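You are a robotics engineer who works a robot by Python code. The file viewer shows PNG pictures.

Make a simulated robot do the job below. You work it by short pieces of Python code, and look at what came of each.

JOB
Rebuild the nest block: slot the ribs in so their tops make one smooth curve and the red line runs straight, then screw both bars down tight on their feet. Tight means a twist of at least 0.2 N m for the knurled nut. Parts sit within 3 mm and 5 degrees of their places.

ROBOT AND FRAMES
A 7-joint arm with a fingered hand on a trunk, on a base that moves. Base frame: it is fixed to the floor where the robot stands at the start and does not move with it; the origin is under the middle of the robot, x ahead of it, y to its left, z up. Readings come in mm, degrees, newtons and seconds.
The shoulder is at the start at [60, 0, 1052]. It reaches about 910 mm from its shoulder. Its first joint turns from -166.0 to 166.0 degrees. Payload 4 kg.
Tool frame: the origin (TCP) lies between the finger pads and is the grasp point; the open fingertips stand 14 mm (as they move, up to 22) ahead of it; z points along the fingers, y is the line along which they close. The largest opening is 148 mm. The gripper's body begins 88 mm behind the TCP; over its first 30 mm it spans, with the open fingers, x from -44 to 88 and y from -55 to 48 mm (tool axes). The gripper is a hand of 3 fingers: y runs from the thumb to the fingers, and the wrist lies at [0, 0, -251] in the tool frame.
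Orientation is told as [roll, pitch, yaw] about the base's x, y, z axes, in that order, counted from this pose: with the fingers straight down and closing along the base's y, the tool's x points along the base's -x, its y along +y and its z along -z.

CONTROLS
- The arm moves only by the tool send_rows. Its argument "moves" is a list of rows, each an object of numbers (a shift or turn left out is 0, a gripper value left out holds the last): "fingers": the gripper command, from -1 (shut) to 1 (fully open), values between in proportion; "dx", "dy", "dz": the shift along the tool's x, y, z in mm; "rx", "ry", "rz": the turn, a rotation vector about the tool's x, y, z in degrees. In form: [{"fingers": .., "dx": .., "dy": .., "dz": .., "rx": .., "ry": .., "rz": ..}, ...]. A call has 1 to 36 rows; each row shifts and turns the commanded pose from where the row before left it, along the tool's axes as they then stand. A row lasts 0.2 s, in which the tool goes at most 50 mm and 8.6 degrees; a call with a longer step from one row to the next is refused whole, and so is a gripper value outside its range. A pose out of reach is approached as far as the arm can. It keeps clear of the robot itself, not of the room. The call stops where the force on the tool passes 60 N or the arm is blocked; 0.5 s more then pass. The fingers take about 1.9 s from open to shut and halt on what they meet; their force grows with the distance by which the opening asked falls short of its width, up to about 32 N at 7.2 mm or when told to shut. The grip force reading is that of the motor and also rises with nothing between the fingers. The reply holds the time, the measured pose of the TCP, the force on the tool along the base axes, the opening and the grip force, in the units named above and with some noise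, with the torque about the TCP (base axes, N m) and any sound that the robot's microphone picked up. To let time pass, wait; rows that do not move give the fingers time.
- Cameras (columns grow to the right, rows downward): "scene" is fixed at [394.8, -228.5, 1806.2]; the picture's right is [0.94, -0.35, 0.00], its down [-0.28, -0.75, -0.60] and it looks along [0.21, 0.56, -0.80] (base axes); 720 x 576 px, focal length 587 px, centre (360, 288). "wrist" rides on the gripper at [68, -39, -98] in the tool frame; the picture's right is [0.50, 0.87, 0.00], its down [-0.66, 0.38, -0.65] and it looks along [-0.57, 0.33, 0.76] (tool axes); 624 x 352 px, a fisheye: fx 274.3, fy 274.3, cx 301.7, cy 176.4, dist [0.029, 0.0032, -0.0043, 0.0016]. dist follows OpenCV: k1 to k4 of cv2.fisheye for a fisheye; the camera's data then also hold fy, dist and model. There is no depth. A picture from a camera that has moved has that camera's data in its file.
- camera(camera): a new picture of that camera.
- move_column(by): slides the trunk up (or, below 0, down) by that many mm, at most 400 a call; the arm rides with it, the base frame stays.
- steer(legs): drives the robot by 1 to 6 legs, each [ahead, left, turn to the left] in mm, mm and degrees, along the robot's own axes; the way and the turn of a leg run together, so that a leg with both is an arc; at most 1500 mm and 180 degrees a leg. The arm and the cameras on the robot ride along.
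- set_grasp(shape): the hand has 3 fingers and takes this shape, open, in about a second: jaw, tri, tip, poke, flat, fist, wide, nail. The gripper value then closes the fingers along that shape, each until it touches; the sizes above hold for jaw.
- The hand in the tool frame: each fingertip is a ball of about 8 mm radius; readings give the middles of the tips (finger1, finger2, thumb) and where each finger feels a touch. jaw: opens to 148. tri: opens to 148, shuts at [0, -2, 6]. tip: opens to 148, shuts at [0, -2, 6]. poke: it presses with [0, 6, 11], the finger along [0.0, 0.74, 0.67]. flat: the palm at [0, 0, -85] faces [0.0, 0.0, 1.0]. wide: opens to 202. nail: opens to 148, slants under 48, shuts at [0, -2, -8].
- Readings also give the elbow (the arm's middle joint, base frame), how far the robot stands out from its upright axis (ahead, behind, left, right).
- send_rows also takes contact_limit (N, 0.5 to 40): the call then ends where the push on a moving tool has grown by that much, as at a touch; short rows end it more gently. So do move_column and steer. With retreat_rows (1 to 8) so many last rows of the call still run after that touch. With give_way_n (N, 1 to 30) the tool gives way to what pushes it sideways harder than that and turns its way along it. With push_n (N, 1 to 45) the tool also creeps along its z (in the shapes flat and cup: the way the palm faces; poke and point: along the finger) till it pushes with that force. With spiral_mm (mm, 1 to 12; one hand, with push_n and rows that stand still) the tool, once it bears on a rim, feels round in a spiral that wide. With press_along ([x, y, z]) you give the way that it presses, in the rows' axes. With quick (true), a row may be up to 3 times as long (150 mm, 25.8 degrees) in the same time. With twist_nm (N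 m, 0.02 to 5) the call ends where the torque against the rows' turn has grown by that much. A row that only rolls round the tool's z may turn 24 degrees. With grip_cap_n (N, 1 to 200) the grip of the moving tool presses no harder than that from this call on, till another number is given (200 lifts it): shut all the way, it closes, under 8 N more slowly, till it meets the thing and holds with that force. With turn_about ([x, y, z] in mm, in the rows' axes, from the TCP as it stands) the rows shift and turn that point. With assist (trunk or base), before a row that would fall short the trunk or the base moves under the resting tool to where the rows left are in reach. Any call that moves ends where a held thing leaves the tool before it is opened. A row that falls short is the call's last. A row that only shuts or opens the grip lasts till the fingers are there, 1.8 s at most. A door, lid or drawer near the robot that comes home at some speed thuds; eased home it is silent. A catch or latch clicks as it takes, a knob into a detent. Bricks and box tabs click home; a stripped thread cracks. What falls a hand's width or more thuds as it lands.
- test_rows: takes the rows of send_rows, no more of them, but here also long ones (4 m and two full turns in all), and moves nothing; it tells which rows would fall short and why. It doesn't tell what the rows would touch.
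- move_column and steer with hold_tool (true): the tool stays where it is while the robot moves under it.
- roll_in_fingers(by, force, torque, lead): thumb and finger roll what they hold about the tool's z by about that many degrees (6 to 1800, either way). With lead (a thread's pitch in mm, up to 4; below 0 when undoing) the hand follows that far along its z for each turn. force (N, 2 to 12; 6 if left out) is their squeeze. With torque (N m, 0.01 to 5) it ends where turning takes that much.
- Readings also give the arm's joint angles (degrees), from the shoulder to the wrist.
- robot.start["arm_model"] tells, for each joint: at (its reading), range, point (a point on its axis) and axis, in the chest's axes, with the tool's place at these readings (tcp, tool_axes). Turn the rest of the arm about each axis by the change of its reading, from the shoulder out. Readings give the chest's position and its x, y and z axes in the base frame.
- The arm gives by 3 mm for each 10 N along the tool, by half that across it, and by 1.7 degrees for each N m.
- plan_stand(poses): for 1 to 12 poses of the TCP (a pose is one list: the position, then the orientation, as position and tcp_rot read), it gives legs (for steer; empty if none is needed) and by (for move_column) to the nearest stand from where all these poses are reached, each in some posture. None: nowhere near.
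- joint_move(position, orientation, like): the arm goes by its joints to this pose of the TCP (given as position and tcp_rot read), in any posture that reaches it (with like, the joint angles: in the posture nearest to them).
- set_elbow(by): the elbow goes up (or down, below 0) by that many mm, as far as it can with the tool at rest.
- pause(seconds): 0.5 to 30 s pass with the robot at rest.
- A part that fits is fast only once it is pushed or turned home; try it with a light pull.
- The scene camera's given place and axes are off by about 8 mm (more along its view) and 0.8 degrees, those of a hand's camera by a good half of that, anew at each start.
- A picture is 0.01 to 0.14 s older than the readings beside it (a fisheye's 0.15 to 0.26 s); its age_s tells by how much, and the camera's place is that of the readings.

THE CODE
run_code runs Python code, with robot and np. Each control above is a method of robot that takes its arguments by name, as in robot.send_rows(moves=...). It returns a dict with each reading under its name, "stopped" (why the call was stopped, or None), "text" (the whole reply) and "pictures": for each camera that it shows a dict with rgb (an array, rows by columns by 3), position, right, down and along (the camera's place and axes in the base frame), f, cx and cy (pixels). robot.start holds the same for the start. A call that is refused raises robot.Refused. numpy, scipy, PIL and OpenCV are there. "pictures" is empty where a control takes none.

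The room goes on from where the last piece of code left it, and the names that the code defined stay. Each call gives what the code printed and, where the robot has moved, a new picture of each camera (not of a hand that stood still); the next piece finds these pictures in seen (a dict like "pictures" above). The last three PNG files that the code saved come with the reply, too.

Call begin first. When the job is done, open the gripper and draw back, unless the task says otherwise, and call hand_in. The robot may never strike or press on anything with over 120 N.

Request:
begin()

```text
The code runs in /workdir/runs/start0.
t: 0.0
position: [339.0, -105.4, 1164.3]
tcp_rot: [0.1, 0.0, 0.0]
force: [0.0, -0.3, 0.4]
torque: [0.01, 0.04, 0.01]
opening: 148.0
gripper_force: 0.1
shape: jaw
fingertips: [[70.6, 41.4, 5.7], [-71.0, 40.7, 6.0], [-0.3, -81.7, 5.7]]
joint angles: [-25.1, -14.3, -36.3, 102.9, -8.4, 88.8, -100.2]
elbow: [20.8, -41.8, 1384.7]
trunk travel left (down, up): [-487.0, 103.0]
robot x, y, heading: [2.4, -0.6, 0.2]
stands out: [420.0, 285.0, 334.0, 261.0]
chest position: [0.1, -0.5, 1052.2]
chest axes: [[1.0, 0.0, 0.0], [0.0, 1.0, 0.0], [0.0, 0.0, 1.0]]
at 0 s; pictures: scene, wrist
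```

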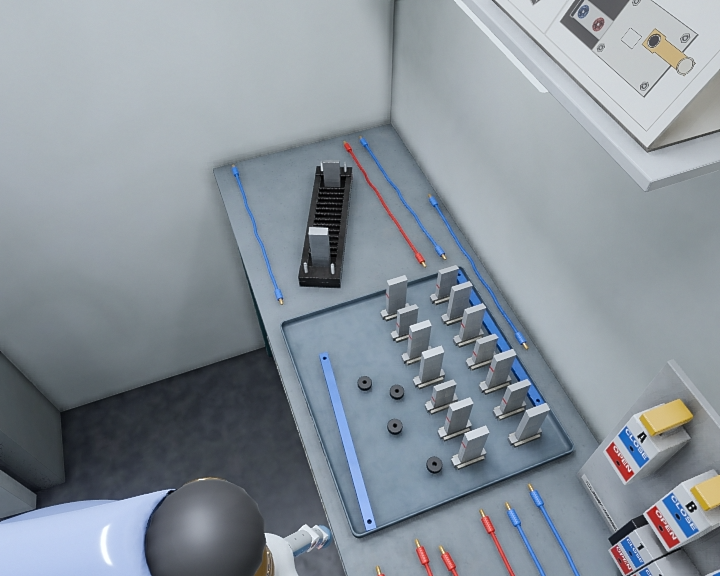

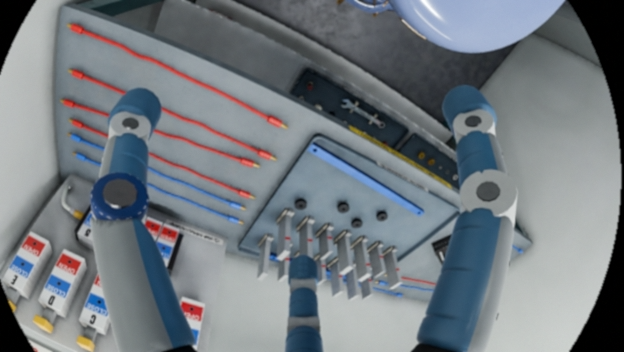

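```python
import numpy as np, cv2, json
from PIL import Image
s=robot.start
print(s.keys())
for k,v in s.items():
    if k!='pictures': print(k, v)
for c,p in s['pictures'].items():
    print(c,{k:(v if k!='rgb' else v.shape) for k,v in p.items()})
im=s['pictures']['scene']['rgb']
def crop(im,x0,y0,x1,y1,sc,name):
    c=cv2.resize(im[y0:y1,x0:x1],None,fx=sc,fy=sc,interpolation=cv2.INTER_CUBIC)
    Image.fromarray(c).save(name)
crop(im,270,140,390,300,7,'a.png')
crop(im,300,250,580,540,4,'b.png')
```

```text
dict_keys(['stopped', 'text', 't', 'position', 'tcp_rot', 'force', 'torque', 'opening', 'gripper_force', 'shape', 'fingertips', 'joint angles', 'elbow', 'trunk travel left (down, up)', 'robot x, y, heading', 'stands out', 'chest position', 'chest axes', 'pictures', 'arm_model'])
stopped None
text t: 0.0
position: [339.0, -105.4, 1164.3]
tcp_rot: [0.1, 0.0, 0.0]
force: [0.0, -0.3, 0.4]
torque: [0.01, 0.04, 0.01]
opening: 148.0
gripper_force: 0.1
shape: jaw
fingertips: [[70.6, 41.4, 5.7], [-71.0, 40.7, 6.0], [-0.3, -81.7, 5.7]]
joint angles: [-25.1, -14.3, -36.3, 102.9, -8.4, 88.8, -100.2]
elbow: [20.8, -41.8, 1384.7]
trunk travel left (down, up): [-487.0, 103.0]
robot x, y, heading: [2.4, -0.6, 0.2]
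stands out: [420.0, 285.0, 334.0, 261.0]
chest position: [0.1, -0.5, 1052.2]
chest axes: [[1.0, 0.0, 0.0], [0.0, 1.0, 0.0], [0.0, 0.0, 1.0]]
t 0.0
position [339.0, -105.4, 1164.3]
tcp_rot [0.1, 0.0, 0.0]
force [0.0, -0.3, 0.4]
torque [0.01, 0.04, 0.01]
opening 148.0
gripper_force 0.1
shape jaw
fingertips [[70.6, 41.4, 5.7], [-71.0, 40.7, 6.0], [-0.3, -81.7, 5.7]]
joint angles [-25.1, -14.3, -36.3, 102.9, -8.4, 88.8, -100.2]
elbow [20.8, -41.8, 1384.7]
trunk travel left (down, up) [-487.0, 103.0]
robot x, y, heading [2.4, -0.6, 0.2]
stands out [420.0, 285.0, 334.0, 261.0]
chest position [0.1, -0.5, 1052.2]
chest axes [[1.0, 0.0, 0.0], [0.0, 1.0, 0.0], [0.0, 0.0, 1.0]]
arm_model {'at': [-25.07, -14.33, -36.34, 102.88, -8.44, 88.77, -100.23], 'range': [[-164.0, 164.0], [-84.0, 118.0], [-147.0, 147.0], [2.0, 147.0], [-164.0, 164.0], [-115.0, 115.0], [-172.0, 172.0]], 'point': [[60.0, 0.0, -161.7], [60.0, 0.0, 0.2], [37.4, -10.6, 98.0], [19.5, -42.9, 333.6], [121.2, -66.7, 367.5], [337.5, -105.7, 362.7], [337.5, -105.7, 292.7]], 'axis': [[0.0, 0.0, -1.0], [-0.4237, 0.9058, 0.0], [-0.2242, -0.1049, 0.9689], [0.1788, 0.9729, 0.1467], [0.9839, -0.1776, -0.0216], [0.1776, 0.9841, 0.0], [0.0, 0.0, -1.0]], 'slides': [False, False, False, False, False, False, False], 'tcp': [337.5, -105.7, 112.0], 'tool_axes': [[-1.0, 0.0001, 0.0], [0.0001, 1.0, 0.0], [0.0, 0.0, -1.0]]}
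scene {'position': array([ 394.8, -228.5, 1806.2]), 'right': array([ 0.9372, -0.3489,  0.    ]), 'down': array([-0.2792, -0.75  , -0.5996]), 'along': array([ 0.2092,  0.562 , -0.8003]), 'f': 587.3, 'cx': 360.0, 'cy': 288.0, 'age_s': 0.103, 'rgb': (576, 720, 3)}
wrist {'position': array([ 268.5, -143.9, 1262.6]), 'right': array([-5.001e-01,  8.660e-01,  7.000e-04]), 'down': array([0.6559, 0.3783, 0.6532]), 'along': array([ 0.5653,  0.3272, -0.7572]), 'f': 274.3, 'cx': 301.7, 'cy': 176.4, 'fy': 274.3, 'dist': array([ 0.029 ,  0.0032, -0.0043,  0.0016]), 'model': 'fisheye', 'age_s': 0.162, 'rgb': (352, 624, 3)}
at 0 s; pictures: a.png, b.png
```

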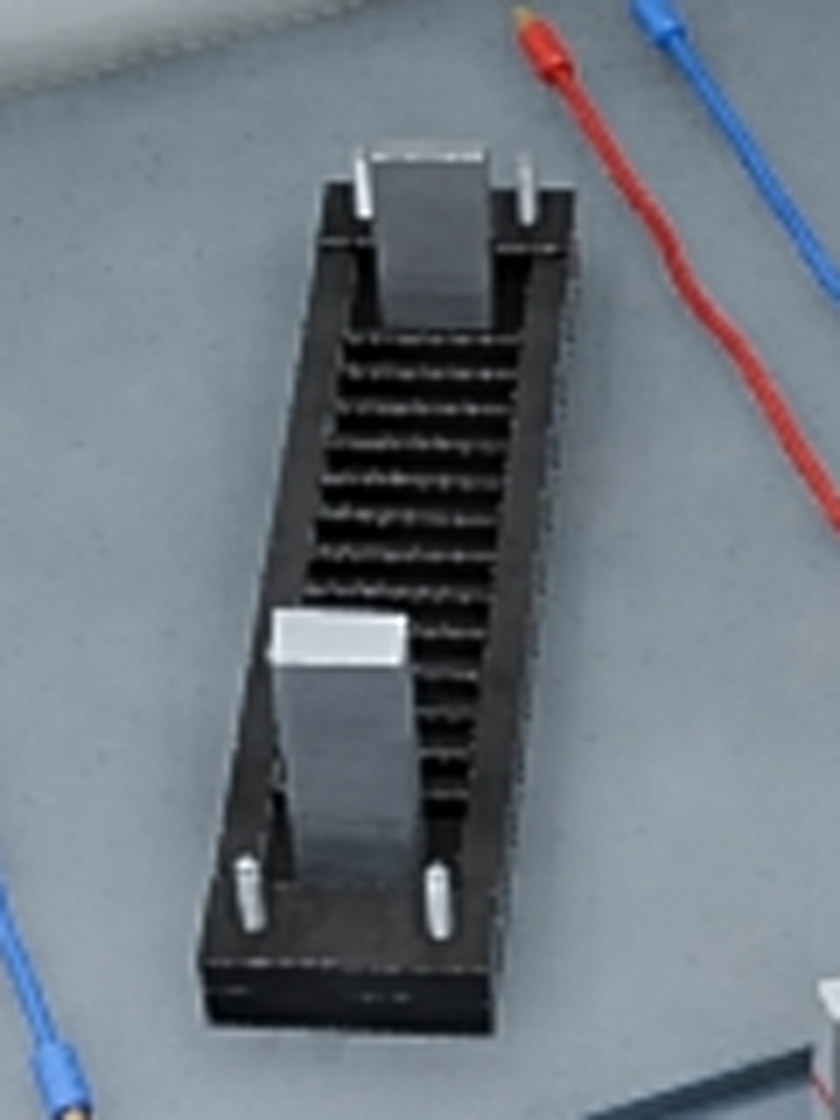

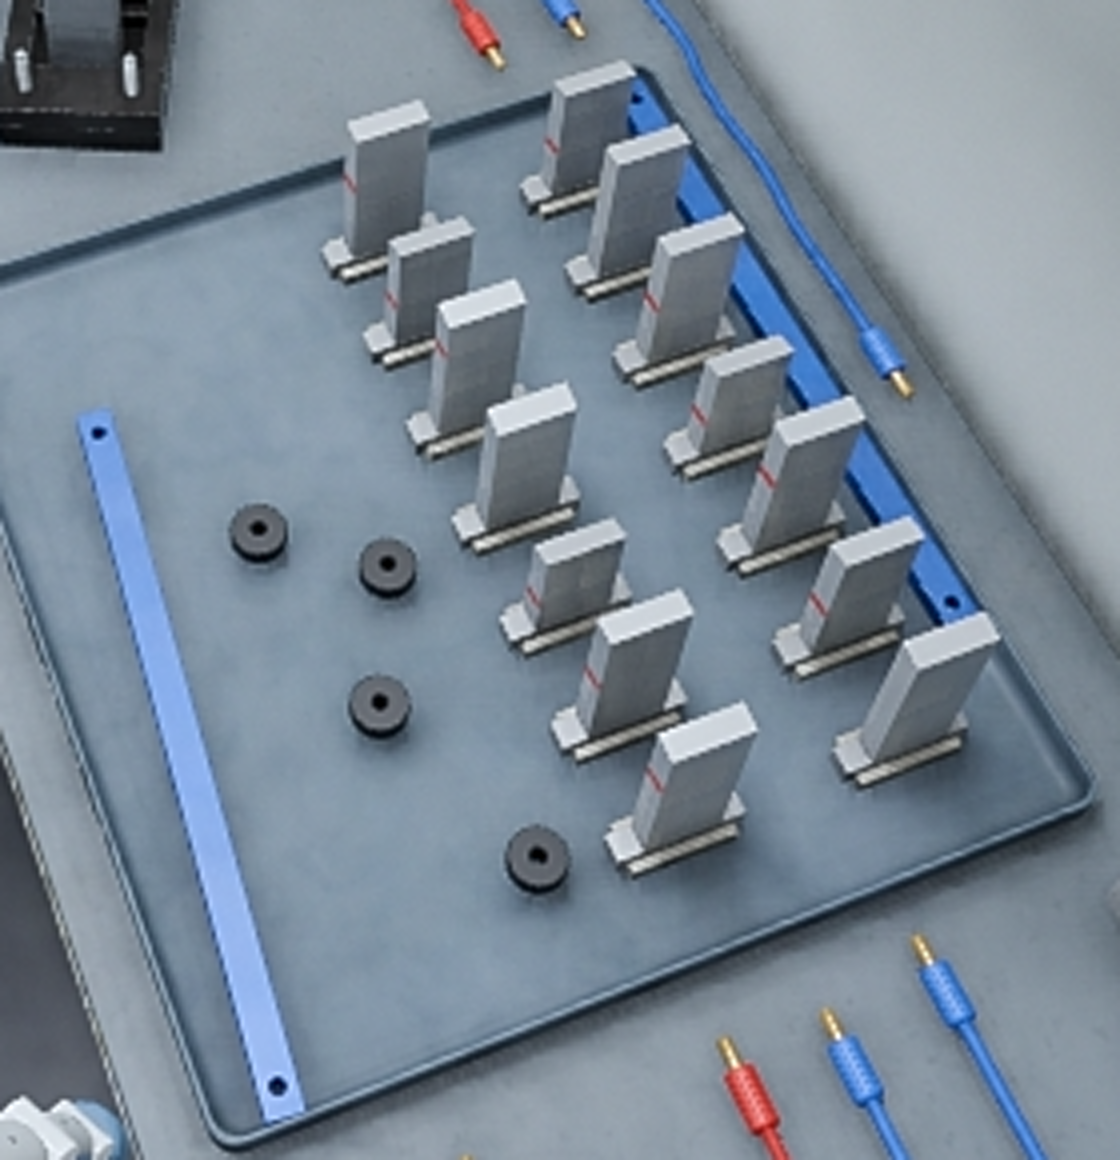

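```python
from scipy.spatial.transform import Rotation as Ro
R0=np.diag([-1.,1,-1])
def rpy2R(r): return Ro.from_euler('xyz',r,degrees=True).as_matrix()@R0
def R2rpy(R): return Ro.from_matrix(R@R0).as_euler('xyz',degrees=True)
def camR(p):
    M=np.array([p['right'],p['down'],p['along']],float)
    U,S,Vt=np.linalg.svd(M); return U@Vt
def ray(p,u,v):
    M=camR(p)
    if p.get('model')=='fisheye':
        x=(u-p['cx'])/p['f']; y=(v-p['cy'])/p['fy']; td=np.hypot(x,y); k=p['dist']; t=td
        for i in range(20):
            t=td/(1+k[0]*t**2+k[1]*t**4+k[2]*t**6+k[3]*t**8)
        d=np.array([np.sin(t)*x/max(td,1e-9),np.sin(t)*y/max(td,1e-9),np.cos(t)])
    else:
        d=np.array([(u-p['cx'])/p['f'],(v-p['cy'])/p['f'],1.]); d/=np.linalg.norm(d)
    return np.array(p['position'],float),M.T@d
def proj(p,X):
    X=np.atleast_2d(np.array(X,float)); M=camR(p); c=(X-p['position'])@M.T
    if p.get('model')=='fisheye':
        r=np.hypot(c[:,0],c[:,1]); t=np.arctan2(r,c[:,2]); k=p['dist']
        td=t*(1+k[0]*t**2+k[1]*t**4+k[2]*t**6+k[3]*t**8); r=np.maximum(r,1e-9)
        return np.c_[p['cx']+p['f']*td*c[:,0]/r,p['cy']+p['fy']*td*c[:,1]/r]
    return np.c_[p['cx']+p['f']*c[:,0]/c[:,2],p['cy']+p['f']*c[:,1]/c[:,2]]
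def onz(p,u,v,z):
    o,d=ray(p,u,v); return o+d*(z-o[2])/d[2]
def tri(obs):
    A=np.zeros((3,3)); b=np.zeros(3)
    for p,u,v in obs:
        o,d=ray(p,u,v); P=np.eye(3)-np.outer(d,d); A+=P; b+=P@o
    X=np.linalg.solve(A,b)
    return X,[np.round(proj(p,X)[0]-[u,v],1) for p,u,v in obs]
np.set_printoptions(precision=2,suppress=True,linewidth=160)
S0=s['pictures']['scene']; W0=s['pictures']['wrist']
crop(W0['rgb'],230,120,480,310,5,'a.png')
print(tri([(S0,434,464),(W0,300,203)]))
print(tri([(S0,395,426),(W0,343,206)]))
print(tri([(S0,364.5,382),(W0,381,215)]))
print(tri([(S0,369,521),(W0,316,149)]))
```

```text
(array([626.53,  55.15, 870.26]), [array([-1.4, -1.8]), array([-1.7, -0.5])])
(array([591.58, 138.86, 868.98]), [array([-1.9, -1.7]), array([-2. , -0.3])])
(array([572.37, 232.45, 870.74]), [array([-1.3, -0.9]), array([-1.3, -0.1])])
(array([494.86,  10.01, 871.06]), [array([-2.1, -2.9]), array([-2.9, -0.8])])
at 0 s; pictures: a.png
```

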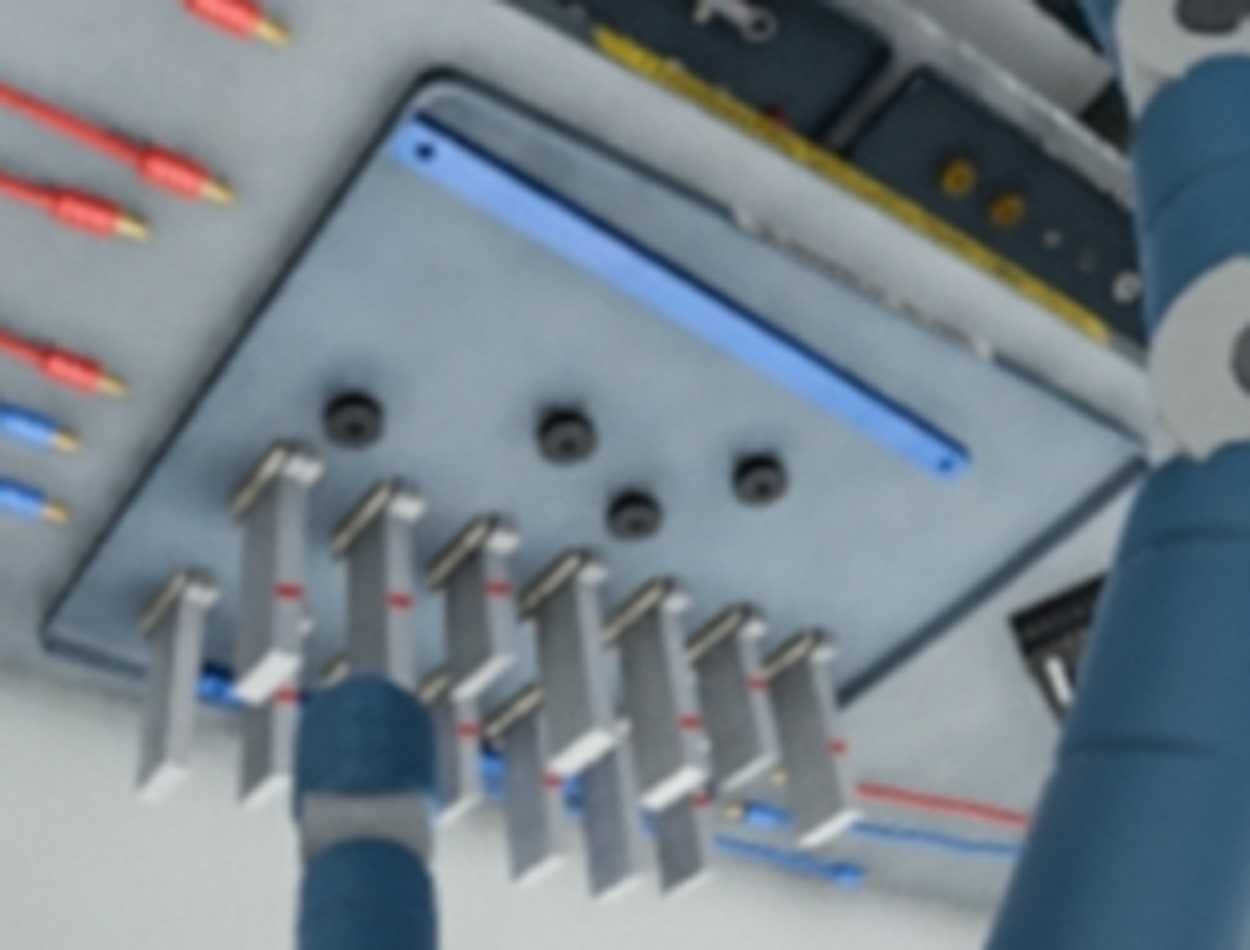

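```python
for n,(u,v,z) in dict(blkNL=(299.5,286,858),blkNR=(340,287,858),studNL=(306,272,880),studNR=(333,273,880),studFL=(322,170.5,880),studFR=(345.5,171.5,880),
  tblcornerL=(213,168,858),tblcornerR=(392,123,858),tbledge=(343,570,858),tblback=(590,450,858),
  r1a=(395,316,860),r1g=(469,461,860),r2a=(444,298,860),r2g=(526,438,860),bar1a=(324.5,358,866),bar1b=(369,521,866),bar2a=(459,275,866),bar2b=(538,400.5,866),
  trayA=(283,323,865),trayB=(460,266,865),trayC=(573,449,865),trayD=(357,537,865),floorA=(63,410,0),floorB=(264,347,0),floorC=(63,480,0),floorD=(35,492,0)).items():
    print(n,onz(S0,u,v,z))
for z in (1200,1300,1400):
    print(z,onz(S0,646,190,z),onz(S0,455,0,z))
crop(S0['rgb'],0,0,720,576,2,'a.png')
crop(W0['rgb'],0,0,624,352,2.5,'b.png')
```

```text
blkNL [529.74 484.75 858.  ]
blkNR [605.68 453.78 858.  ]
studNL [549.14 497.47 880.  ]
studNR [599.21 476.09 880.  ]
studFL [673.1  771.58 880.  ]
studFR [723.01 749.37 880.  ]
tblcornerL [439.11 894.24 858.  ]
tblcornerR [903.1  902.55 858.  ]
tbledge [436.63 -43.83 858.  ]
tblback [884.96 -14.01 858.  ]
r1a [682.17 348.45 860.  ]
r1g [686.22  39.09 860.  ]
r2a [789.96 354.39 860.  ]
r2g [794.52  41.23 860.  ]
bar1a [523.43 303.91 866.  ]
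bar1b [496.94   6.11 866.  ]
bar2a [840.82 392.41 866.  ]
bar2b [846.59  92.61 866.  ]
trayA [473.25 405.33 865.  ]
trayB [853.68 413.61 865.  ]
trayC [855.85  -4.27 865.  ]
trayD [471.59  -9.15 865.  ]
floorA [-235.5   909.29    0.  ]
floorB [453.48 912.58   0.  ]
floorC [-250.62  665.61    0.  ]
floorD [-333.01  657.09    0.  ]
1200 [1011.33  219.26 1200.  ] [ 990.78  817.25 1200.  ]
1300 [ 909.63  145.39 1300.  ] [ 892.47  644.74 1300.  ]
1400 [ 807.92   71.53 1400.  ] [ 794.15  472.23 1400.  ]
at 0 s; pictures: a.png, b.png
```

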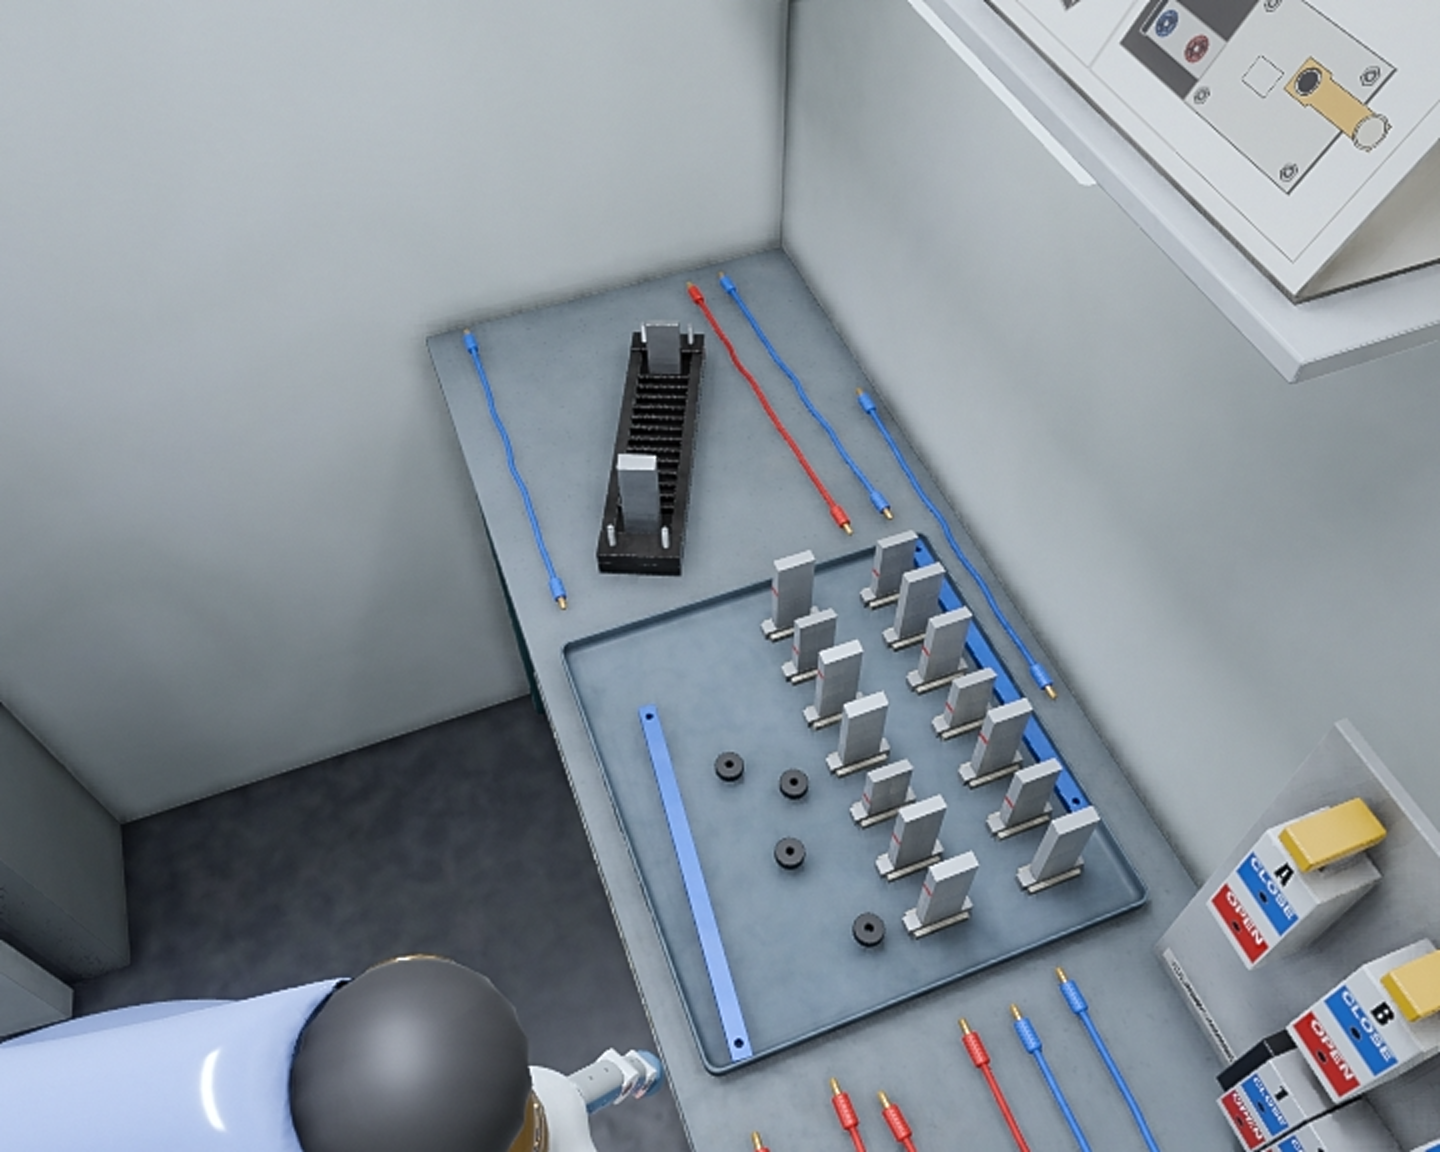

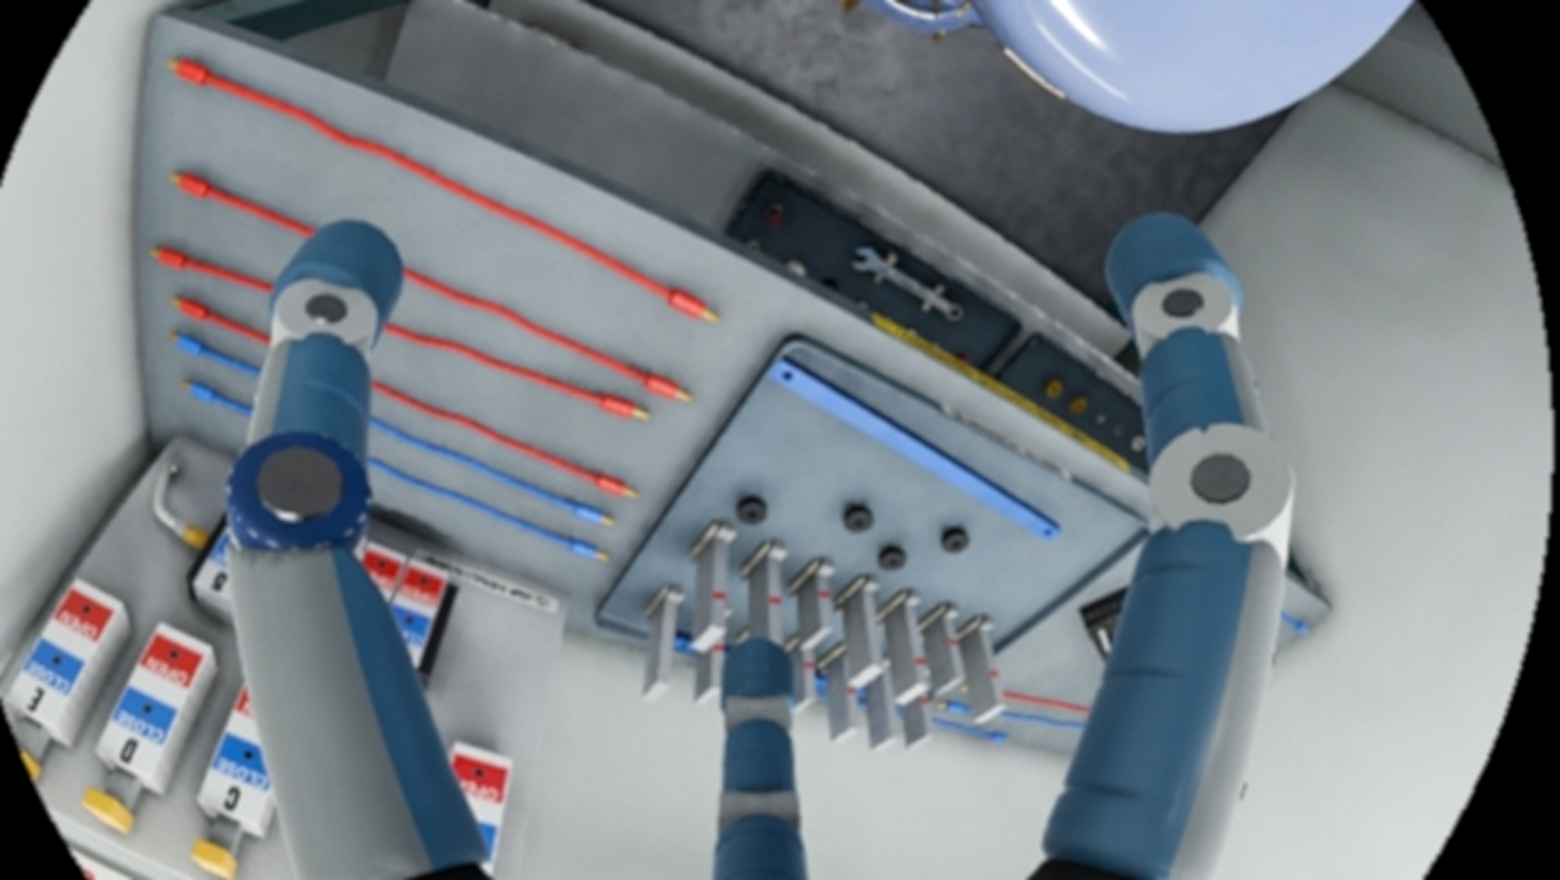

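```python
import datetime
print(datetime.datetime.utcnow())
for sh in ['jaw','tri','tip','nail']:
    r=robot.set_grasp(shape=sh)
    print(sh,r['opening'],r['fingertips'])
    for f in [0,-0.3,-0.5,-0.7,-0.85,-1]:
        r=robot.send_rows(moves=[{'fingers':f}])
        print('  ',f,r['t'],r['opening'],r['gripper_force'],r['fingertips'])
print(r['text'])
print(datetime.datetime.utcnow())
```

```text
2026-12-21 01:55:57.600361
jaw 148.0 [[70.6, 41.4, 5.7], [-71.0, 40.7, 6.0], [-0.3, -81.7, 5.7]]
   0 3.0 72.7 0.0 [[38.0, 22.3, 6.2], [-38.0, 20.9, 6.0], [-0.6, -45.1, 6.0]]
   -0.3 4.3 52.0 0.1 [[28.5, 16.2, 4.5], [-28.1, 17.0, 4.9], [0.2, -32.9, 5.3]]
   -0.5 5.8 35.1 0.1 [[21.5, 13.2, 6.3], [-21.9, 13.7, 6.6], [0.2, -25.5, 5.7]]
   -0.7 6.8 20.3 0.1 [[11.8, 6.5, 4.4], [-11.6, 6.3, 4.2], [0.2, -17.2, 5.4]]
   -0.85 7.7 10.4 0.0 [[10.4, 6.4, 5.6], [-11.0, 5.9, 5.9], [0.3, -12.6, 5.9]]
   -1 8.6 0.0 32.1 [[5.6, 3.1, 6.3], [-5.0, 3.2, 5.7], [-0.4, -7.3, 5.6]]
tri 138.9 [[62.4, 37.2, 10.9], [-63.3, 37.3, 10.2], [-0.4, -78.1, 8.3]]
   0 11.2 69.3 0.1 [[32.9, 19.0, 4.8], [-32.8, 19.0, 4.7], [-0.2, -45.2, 5.1]]
   -0.3 12.4 51.3 0.1 [[29.6, 17.0, 5.8], [-30.4, 16.9, 6.1], [-0.2, -34.1, 5.8]]
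   -0.5 13.6 38.7 0.1 [[22.4, 13.0, 6.1], [-22.9, 12.5, 6.2], [-0.3, -26.7, 5.4]]
   -0.7 14.6 22.0 0.1 [[16.7, 8.9, 5.7], [-16.0, 8.5, 5.9], [0.0, -18.3, 5.7]]
   -0.85 15.6 10.8 0.2 [[12.2, 7.9, 6.0], [-11.7, 7.0, 6.0], [0.2, -13.8, 6.1]]
   -1 16.7 0.0 32.0 [[4.4, 3.2, 6.0], [-4.6, 3.0, 5.6], [-0.5, -5.1, 4.8]]
tip 136.6 [[65.8, 38.8, 7.7], [-65.6, 38.6, 8.2], [-0.2, -77.8, 7.4]]
   0 19.7 73.5 0.1 [[38.9, 23.0, 6.5], [-38.9, 22.8, 5.5], [-0.1, -44.7, 5.9]]
   -0.3 20.9 52.0 0.1 [[28.6, 17.3, 6.9], [-28.9, 16.6, 5.9], [0.7, -33.7, 5.9]]
   -0.5 22.1 34.4 0.0 [[19.3, 11.9, 4.7], [-19.9, 12.3, 4.5], [-0.1, -24.1, 5.7]]
   -0.7 23.3 21.5 0.0 [[16.1, 8.9, 5.6], [-16.0, 8.5, 5.7], [0.2, -19.1, 5.6]]
   -0.85 24.2 11.5 0.1 [[6.3, 2.4, 2.7], [-5.7, 2.9, 3.0], [-0.4, -8.6, 1.9]]
   -1 25.3 0.0 32.4 [[4.5, 2.6, 5.1], [-4.4, 2.8, 4.4], [-0.2, -6.2, 5.1]]
nail 138.3 [[63.6, 36.7, 9.1], [-62.7, 36.7, 9.2], [0.4, -73.1, 9.2]]
   0 28.3 71.2 0.0 [[36.2, 20.8, 6.2], [-36.3, 21.1, 5.5], [0.2, -44.2, 5.7]]
   -0.3 29.7 51.2 0.0 [[27.4, 15.8, -6.8], [-26.6, 15.0, -6.3], [0.0, -32.8, -4.6]]
   -0.5 30.7 37.7 0.0 [[23.4, 13.0, -8.3], [-23.4, 13.1, -7.7], [0.0, -26.7, -8.3]]
   -0.7 32.0 21.8 0.0 [[16.2, 9.0, -7.8], [-16.5, 8.9, -8.2], [-0.4, -18.8, -8.8]]
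   -0.85 33.1 10.9 0.0 [[10.0, 4.9, -8.0], [-10.0, 5.1, -8.8], [0.0, -13.0, -8.9]]
   -1 34.2 0.1 31.4 [[4.6, 3.9, -8.9], [-6.3, 3.0, -8.1], [0.9, -5.2, -9.3]]
t: 34.2
position: [339.0, -105.4, 1164.3]
tcp_rot: [0.1, 0.0, 0.0]
force: [-0.3, -0.5, 0.0]
mean force: [0.31, -0.16, -0.15]
torque: [-0.01, -0.03, 0.01]
opening: 0.1
gripper_force: 31.4
shape: nail
fingertips: [[4.6, 3.9, -8.9], [-6.3, 3.0, -8.1], [0.9, -5.2, -9.3]]
joint angles: [-25.1, -14.3, -36.3, 102.9, -8.4, 88.8, -100.2]
elbow: [20.8, -41.8, 1384.7]
joints allow a turn about the tool's z of: [280.0, -120.0]
trunk travel left (down, up): [-487.0, 103.0]
robot x, y, heading: [2.4, -0.6, 0.2]
stands out: [395.0, 285.0, 334.0, 261.0]
chest position: [0.1, -0.5, 1052.1]
chest axes: [[1.0, 0.0, 0.0], [0.0, 1.0, 0.0], [0.0, 0.0, 1.0]]
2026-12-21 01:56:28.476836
at 34 s; pictures: scene, wrist
```

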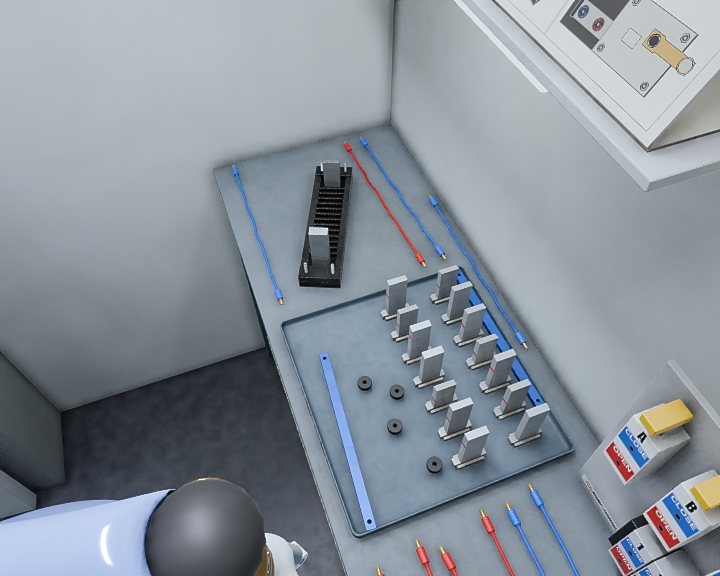

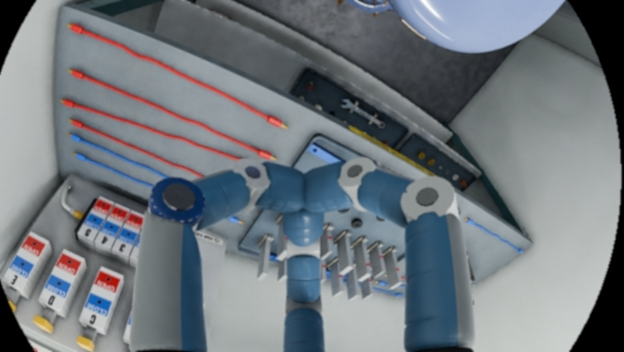

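```python
last=r
LOG=[]
def upd(r):
    global last
    if 'position' in r: last=r
    return r
def cur():
    return np.array(last['position'],float),rpy2R(last['tcp_rot'])
def mkrows(p0,Ra,p1,Rb,step=40,rstep=7,fingers=None,nmin=1):
    rv=Ro.from_matrix(Ra.T@Rb).as_rotvec(); ang=np.degrees(np.linalg.norm(rv))
    n=max(nmin,int(np.ceil(np.linalg.norm(p1-p0)/step)),int(np.ceil(ang/rstep)))
    rows=[];R=Ra.copy(); dR=Ro.from_rotvec(rv/n).as_matrix()
    for i in range(n):
        d=R.T@((p1-p0)/n); w=np.degrees(rv/n)
        row=dict(dx=float(d[0]),dy=float(d[1]),dz=float(d[2]),rx=float(w[0]),ry=float(w[1]),rz=float(w[2]))
        if fingers is not None: row['fingers']=float(fingers)
        rows.append(row); R=R@dR
    return rows
def toR(o): 
    o=np.array(o,float)
    return o if o.shape==(3,3) else rpy2R(o)
def test(p,o=None):
    p0,Ra=cur(); Rb=Ra if o is None else toR(o)
    rows=mkrows(p0,Ra,np.array(p,float),Rb,step=60,rstep=15)
    return robot.test_rows(moves=rows)['text']
def go(p,o=None,step=40,rstep=7,fingers=None,quiet=True,**kw):
    p0,Ra=cur(); Rb=Ra if o is None else toR(o); p=np.array(p,float)
    rows=mkrows(p0,Ra,p,Rb,step,rstep,fingers)
    for i in range(0,len(rows),36):
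        r=upd(robot.send_rows(moves=rows[i:i+36],**kw))
        if r['stopped']: 
            print('STOPPED:',r['stopped']); break
    e=cur()[0]-p; ea=np.degrees(np.linalg.norm(Ro.from_matrix(cur()[1].T@Rb).as_rotvec()))
    if not quiet or (not r['stopped'] and (np.linalg.norm(e)>2.5 or ea>1.5)): print('go',p,'err',e,round(ea,2))
    return r
def st(r=None):
    r=r or last
    print({k:r.get(k) for k in ['t','position','tcp_rot','force','torque','opening','gripper_force','fingertips','joint angles']})
print(test([220,-250,1164]))
r=go([220,-250,1164],quiet=False)
print(r['text']); print(r['pictures'].keys())
```

```text
every row is in reach
fingertips at the last pose, as now bent (base frame): [[213.0, -246.0, 1173.0], [224.0, -247.0, 1172.0], [218.0, -255.0, 1173.0]]
go [ 220. -250. 1164.] err [-1.9 -1.6 -2.3] 0.14
t: 35.7
position: [218.1, -251.6, 1161.7]
tcp_rot: [0.2, -0.1, 0.0]
force: [-0.2, -0.1, -0.3]
torque: [-0.02, -0.01, 0.0]
opening: 0.1
gripper_force: 32.1
shape: nail
fingertips: [[4.6, 3.9, -8.9], [-6.3, 3.0, -8.1], [0.9, -5.2, -9.3]]
joint angles: [-18.9, -24.9, -53.7, 102.9, -19.7, 92.3, -122.9]
elbow: [-49.4, -69.3, 1370.2]
joints allow a turn about the tool's z of: [320.0, -80.0]
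trunk travel left (down, up): [-487.0, 103.0]
robot x, y, heading: [2.4, -0.6, 0.2]
stands out: [276.0, 285.0, 334.0, 313.0]
chest position: [0.2, -0.3, 1052.1]
chest axes: [[1.0, 0.0, -0.0001], [0.0, 1.0, -0.0002], [0.0001, 0.0002, 1.0]]
dict_keys([])
at 36 s; pictures: scene, wrist
```

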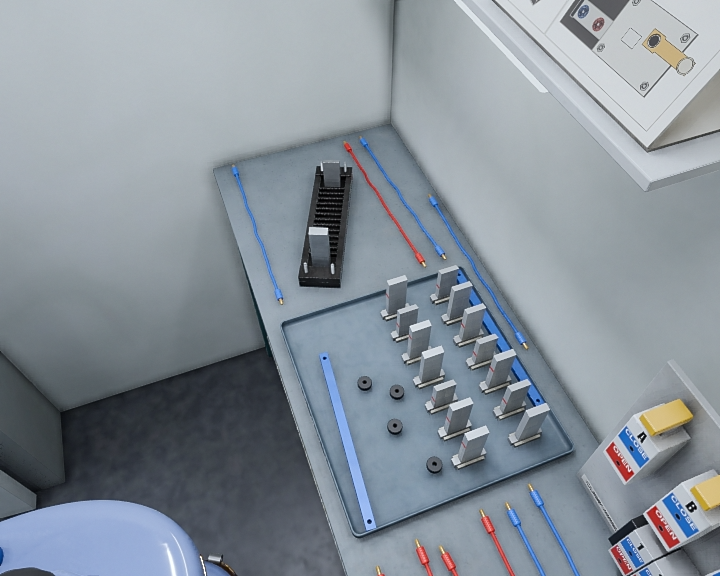

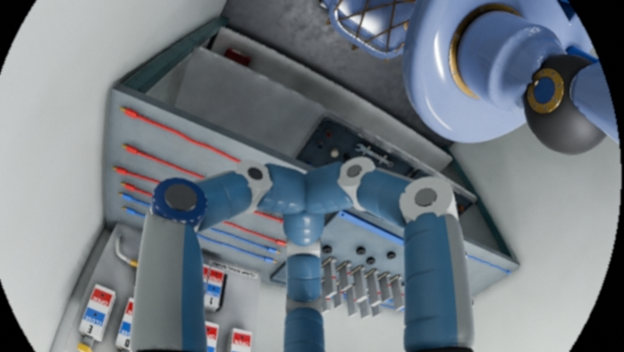

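```python
r=go([330,-50,1164],[0,0,0],fingers=-0.5)
r=upd(robot.steer(legs=[[0,330,0],[110,0,0]]))
print(r['text'])
```

```text
go [ 330.  -50. 1164.] err [ 1.4 -0.8  2.3] 0.22
t: 41.1
position: [441.3, 264.3, 1166.5]
tcp_rot: [-0.2, 0.1, -0.4]
force: [-0.3, -0.9, 0.1]
torque: [0.0, 0.01, -0.01]
opening: 35.8
gripper_force: 0.0
shape: nail
fingertips: [[23.4, 13.1, -8.0], [-22.4, 13.2, -7.9], [-0.3, -26.3, -8.5]]
joint angles: [-22.6, -16.5, -24.7, 105.5, -7.0, 89.6, -91.1]
elbow: [116.1, 280.0, 1385.7]
trunk travel left (down, up): [-487.0, 103.0]
robot x, y, heading: [111.0, 317.0, -0.4]
stands out: [402.0, 333.0, 334.0, 277.0]
chest position: [110.0, 317.0, 1051.8]
chest axes: [[1.0, -0.0088, -0.0004], [0.0088, 1.0, 0.0], [0.0004, 0.0, 1.0]]
at 41 s; pictures: scene, wrist
```

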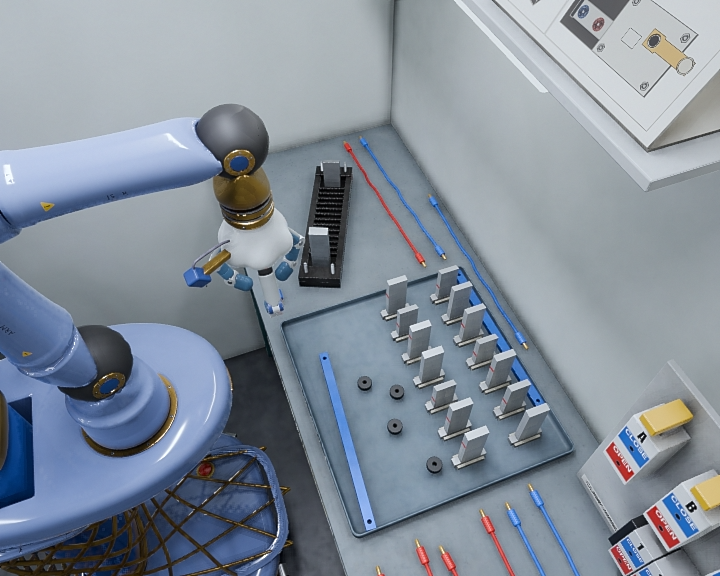

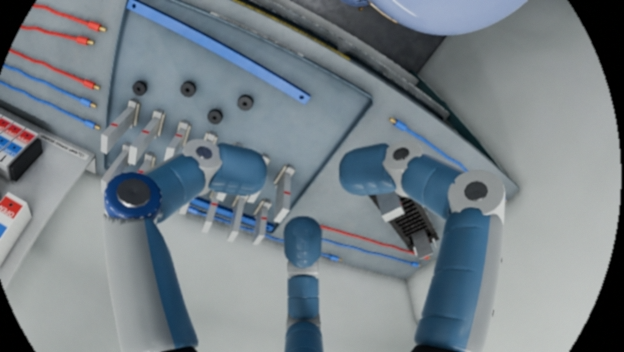

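```python
PIC={}
def snap(name,cam='wrist',wait=True):
    if wait: upd(robot.pause(seconds=0.5))
    r=robot.camera(camera=cam); p=r['pictures'][cam]; 
    p['tcp']=np.array(last['position']); p['R']=rpy2R(last['tcp_rot']); p['tips']=last['fingertips']
    PIC[name]=p; return p
def show(p,name='a.png',sc=2.5,box=None,gamma=1.0):
    im=p['rgb']
    if gamma!=1: im=(255*(im/255.)**gamma).astype(np.uint8)
    if box is None: box=(0,0,im.shape[1],im.shape[0])
    crop(im,*box,sc,name)
upd(robot.set_grasp(shape='jaw'))
print(test([560,640,1040],[0,0,-54]))
go([520,560,1100],[0,0,-54],fingers=1)
go([560,640,1030],[0,0,-54])
st()
p=snap('b1'); show(p,gamma=0.7)
```

```text
every row is in reach
fingertips at the last pose, as now bent (base frame): [[554.0, 720.0, 1033.0], [635.0, 608.0, 1033.0], [498.0, 594.0, 1033.0]]
go [ 520.  560. 1100.] err [2.5 3.2 2.3] 0.37
go [ 560.  640. 1030.] err [-1.4 -5.2 -2.7] 0.3
{'t': 45.8, 'position': [558.6, 634.8, 1027.3], 'tcp_rot': [0.2, -0.1, -54.2], 'force': [-0.7, 0.5, 0.1], 'torque': [-0.01, -0.04, -0.01], 'opening': 147.2, 'gripper_force': 0.1, 'fingertips': [[70.4, 41.5, 5.4], [-70.9, 40.4, 6.1], [-0.1, -82.8, 6.5]], 'joint angles': [-38.0, 26.5, 2.8, 80.5, -1.5, 73.0, 4.6]}
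at 46 s; pictures: scene, wrist, a.png
```

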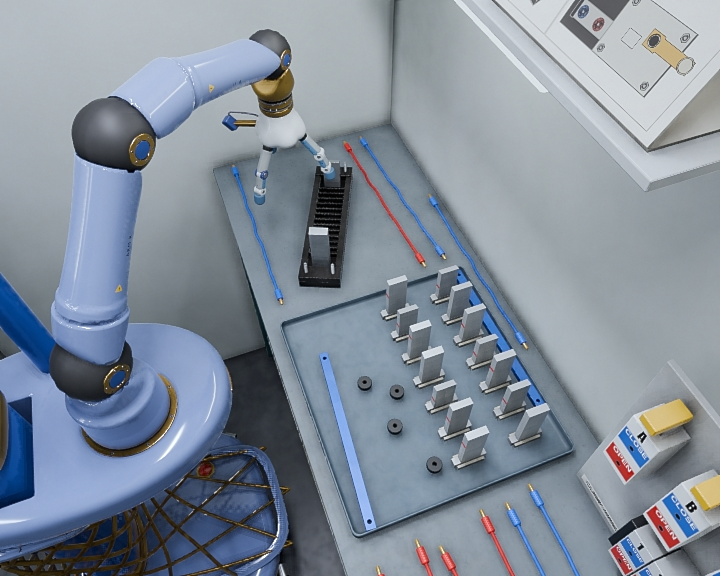

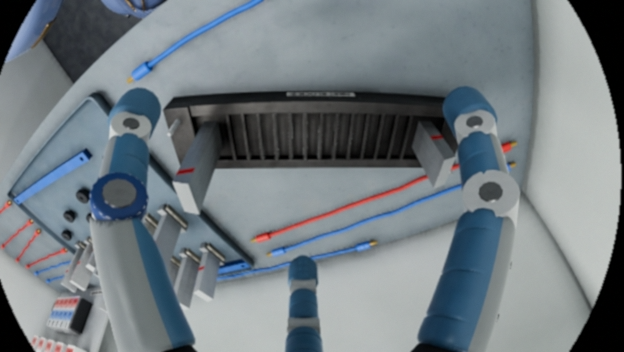

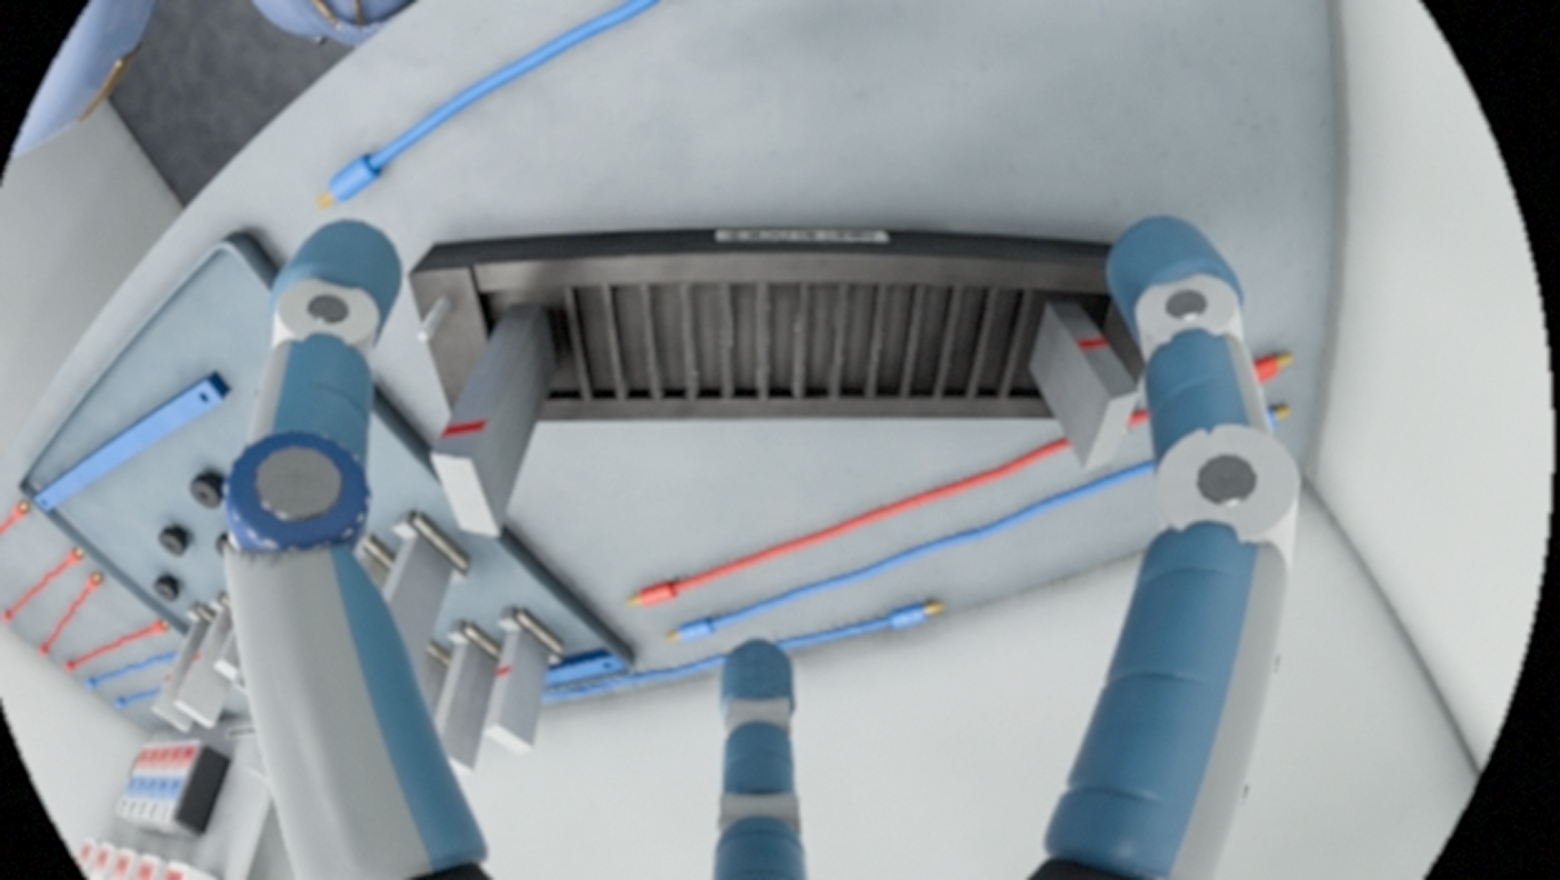

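```python
AM=s['arm_model']
def fk(r):
    q=np.array(r['joint angles'])-np.array(AM['at'])
    T=np.eye(4)
    for a,pt,d in zip(AM['axis'],AM['point'],q):
        a=np.array(a,float);a/=np.linalg.norm(a);Rr=Ro.from_rotvec(a*np.radians(d)).as_matrix()
        Ti=np.eye(4);Ti[:3,:3]=Rr;Ti[:3,3]=np.array(pt)-Rr@pt;T=T@Ti
    p=T[:3,:3]@AM['tcp']+T[:3,3]
    C=np.array(r['chest axes']).T
    return C@p+r['chest position']
print(last['position'],fk(last))
def rel(d,**kw):
    R=cur()[1]; v=R.T@np.array(d,float)
    return upd(robot.send_rows(moves=[dict(dx=float(v[0]),dy=float(v[1]),dz=float(v[2]))],**kw))
for d in [(0,0,0),(0,0,10),(0,0,10),(0,0,-10),(0,0,-10),(10,0,0),(-10,0,0),(0,10,0),(0,-10,0),(1,0,0),(1,0,0),(-1,0,0),(-1,0,0),(0,0,0)]:
    a=cur()[0]; r=rel(d); b=cur()[0]; r2=upd(robot.pause(seconds=0.5)); c=cur()[0]
    print(d,b-a,c-a,c,r['tcp_rot'],fk(last)-c,r['t'])
```

```text
[559.0, 635.0, 1027.4] [ 559.63  635.73 1025.98]
(0, 0, 0) [0. 0. 0.] [0. 0. 0.] [ 559.   635.  1027.4] [0.3, -0.1, -54.2] [ 0.63  0.73 -1.42] 46.5
(0, 0, 10) [0.1 2.2 9.9] [0.8 1.2 9.7] [ 559.8  636.2 1037.1] [0.3, -0.1, -54.2] [ 0.6   0.45 -0.26] 47.7
(0, 0, 10) [-0.2 -0.2 10.8] [ 0.   0.  10.4] [ 559.8  636.2 1047.5] [0.3, -0.1, -54.2] [ 0.34  0.4  -0.86] 48.7
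(0, 0, -10) [ -0.1   0.4 -10.2] [ -0.1   0.3 -10.1] [ 559.7  636.5 1037.4] [0.2, -0.1, -54.2] [ 0.64  1.11 -1.33] 49.7
(0, 0, -10) [  0.3   0.2 -10.4] [  0.4   0.3 -10. ] [ 560.1  636.8 1027.4] [0.2, -0.1, -54.2] [ 1.05  0.62 -0.68] 50.8
(10, 0, 0) [8.8 1.  0.2] [ 9.   1.1 -0.1] [ 569.1  637.9 1027.3] [0.3, -0.1, -54.2] [ 0.95 -0.24 -1.8 ] 52.0
(-10, 0, 0) [-8.9  0.2  0.1] [-8.6  0.2  0.3] [ 560.5  638.1 1027.6] [0.4, -0.1, -54.1] [ 0.94  0.02 -0.9 ] 53.0
(0, 10, 0) [0.1 8.8 0.7] [0.  9.2 0.4] [ 560.5  647.3 1028. ] [0.2, -0.1, -54.2] [ 0.83  1.3  -0.43] 54.2
(0, -10, 0) [ 0.2 -8.2 -0.7] [ 0.2 -8.2 -1.2] [ 560.7  639.1 1026.8] [0.2, -0.1, -54.2] [ 0.09 -0.44 -0.37] 55.3
(1, 0, 0) [ 3.  -1.6  0.3] [ 2.9 -1.6  0.4] [ 563.6  637.5 1027.2] [0.2, -0.1, -54.2] [-0.88  0.53 -0.87] 56.3
(1, 0, 0) [ 0.3  0.1 -0.3] [ 0.3  0.1 -0.3] [ 563.9  637.6 1026.9] [0.2, -0.1, -54.2] [-0.09  0.13 -0.66] 57.4
(-1, 0, 0) [-2.9 -0.8  2.2] [-2.8 -0.6  1.8] [ 561.1  637.  1028.7] [0.2, -0.1, -54.2] [ 1.41 -0.27 -1.73] 58.6
(-1, 0, 0) [-0.4  0.8 -1.3] [-0.2  0.7 -1.3] [ 560.9  637.7 1027.4] [0.2, -0.1, -54.2] [ 0.21  0.05 -0.41] 59.6
(0, 0, 0) [0. 0. 0.] [ 0.   0.  -0.1] [ 560.9  637.7 1027.3] [0.2, -0.1, -54.2] [ 0.21  0.05 -0.31] 60.3
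at 61 s; pictures: scene, wrist
```

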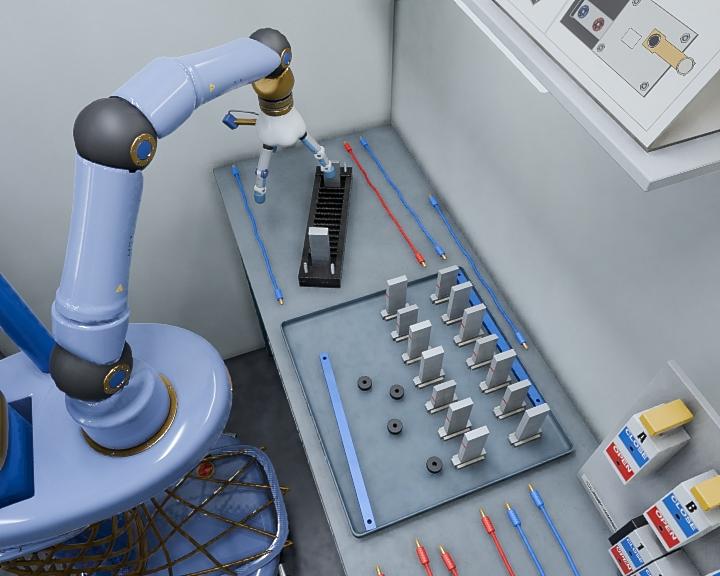

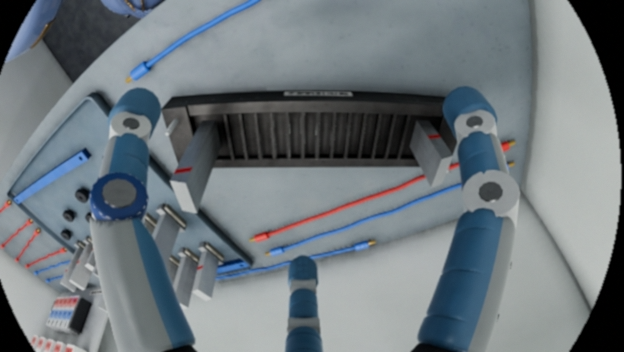

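```python
import pickle
def save():
    pickle.dump(PIC,open('pics.pkl','wb'))
views={'b2':([570,560,1000],[0,0,-54]),'b3':([600,630,1000],[0,0,-54]),'b4':([630,700,1000],[0,0,-54]),
       'b5':([620,620,1010],[0,0,-10]),'b6':([600,540,1010],[0,0,35]),'b7':([570,470,1010],[0,0,35])}
for n,(p,o) in views.items():
    t=test(p,o)
    if 'every row' not in t: print(n,t); continue
    go(p,o); snap(n); print(n,last['position'],last['tcp_rot'],last['joint angles'])
def sheet(names,name,sc=1.5,cols=2,gamma=0.7):
    ims=[cv2.resize((255*(PIC[n]['rgb']/255.)**gamma).astype(np.uint8),None,fx=sc,fy=sc,interpolation=cv2.INTER_CUBIC) for n in names]
    while len(ims)%cols: ims.append(ims[0]*0)
    Image.fromarray(np.vstack([np.hstack(ims[i:i+cols]) for i in range(0,len(ims),cols)])).save(name)
sheet([n for n in views if n in PIC],'a.png')
```

```text
b2 [568.3, 561.9, 1000.1] [0.1, -0.2, -53.6] [-30.7, 21.5, 1.8, 93.0, -1.0, 65.4, -4.0]
go [ 600.  630. 1000.] err [ 3.5  0.  -0.2] 0.54
b3 [603.5, 629.9, 999.7] [-0.2, 0.2, -54.3] [-35.9, 33.2, 0.6, 74.2, -0.1, 72.7, 0.2]
go [ 630.  700. 1000.] err [-1.5 -3.4  3. ] 0.36
b4 [628.9, 696.7, 1003.1] [0.2, -0.1, -53.8] [-39.7, 46.3, 1.1, 50.7, -1.0, 82.7, 3.9]
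go [ 620.  620. 1010.] err [ 0.   2.  -2.1] 0.17
b5 [619.9, 622.3, 1008.0] [0.1, -0.1, -10.2] [-28.9, 34.8, 9.7, 70.7, -5.7, 74.8, -41.9]
b6 [598.8, 538.6, 1010.9] [0.0, 0.0, 35.0] [-14.3, 24.6, 18.5, 87.7, -8.2, 69.1, -91.4]
b7 [569.7, 468.2, 1011.6] [-0.1, 0.1, 35.1] [-6.4, 15.1, 17.7, 100.9, -5.1, 65.0, -99.8]
at 71 s; pictures: scene, wrist, a.png
```

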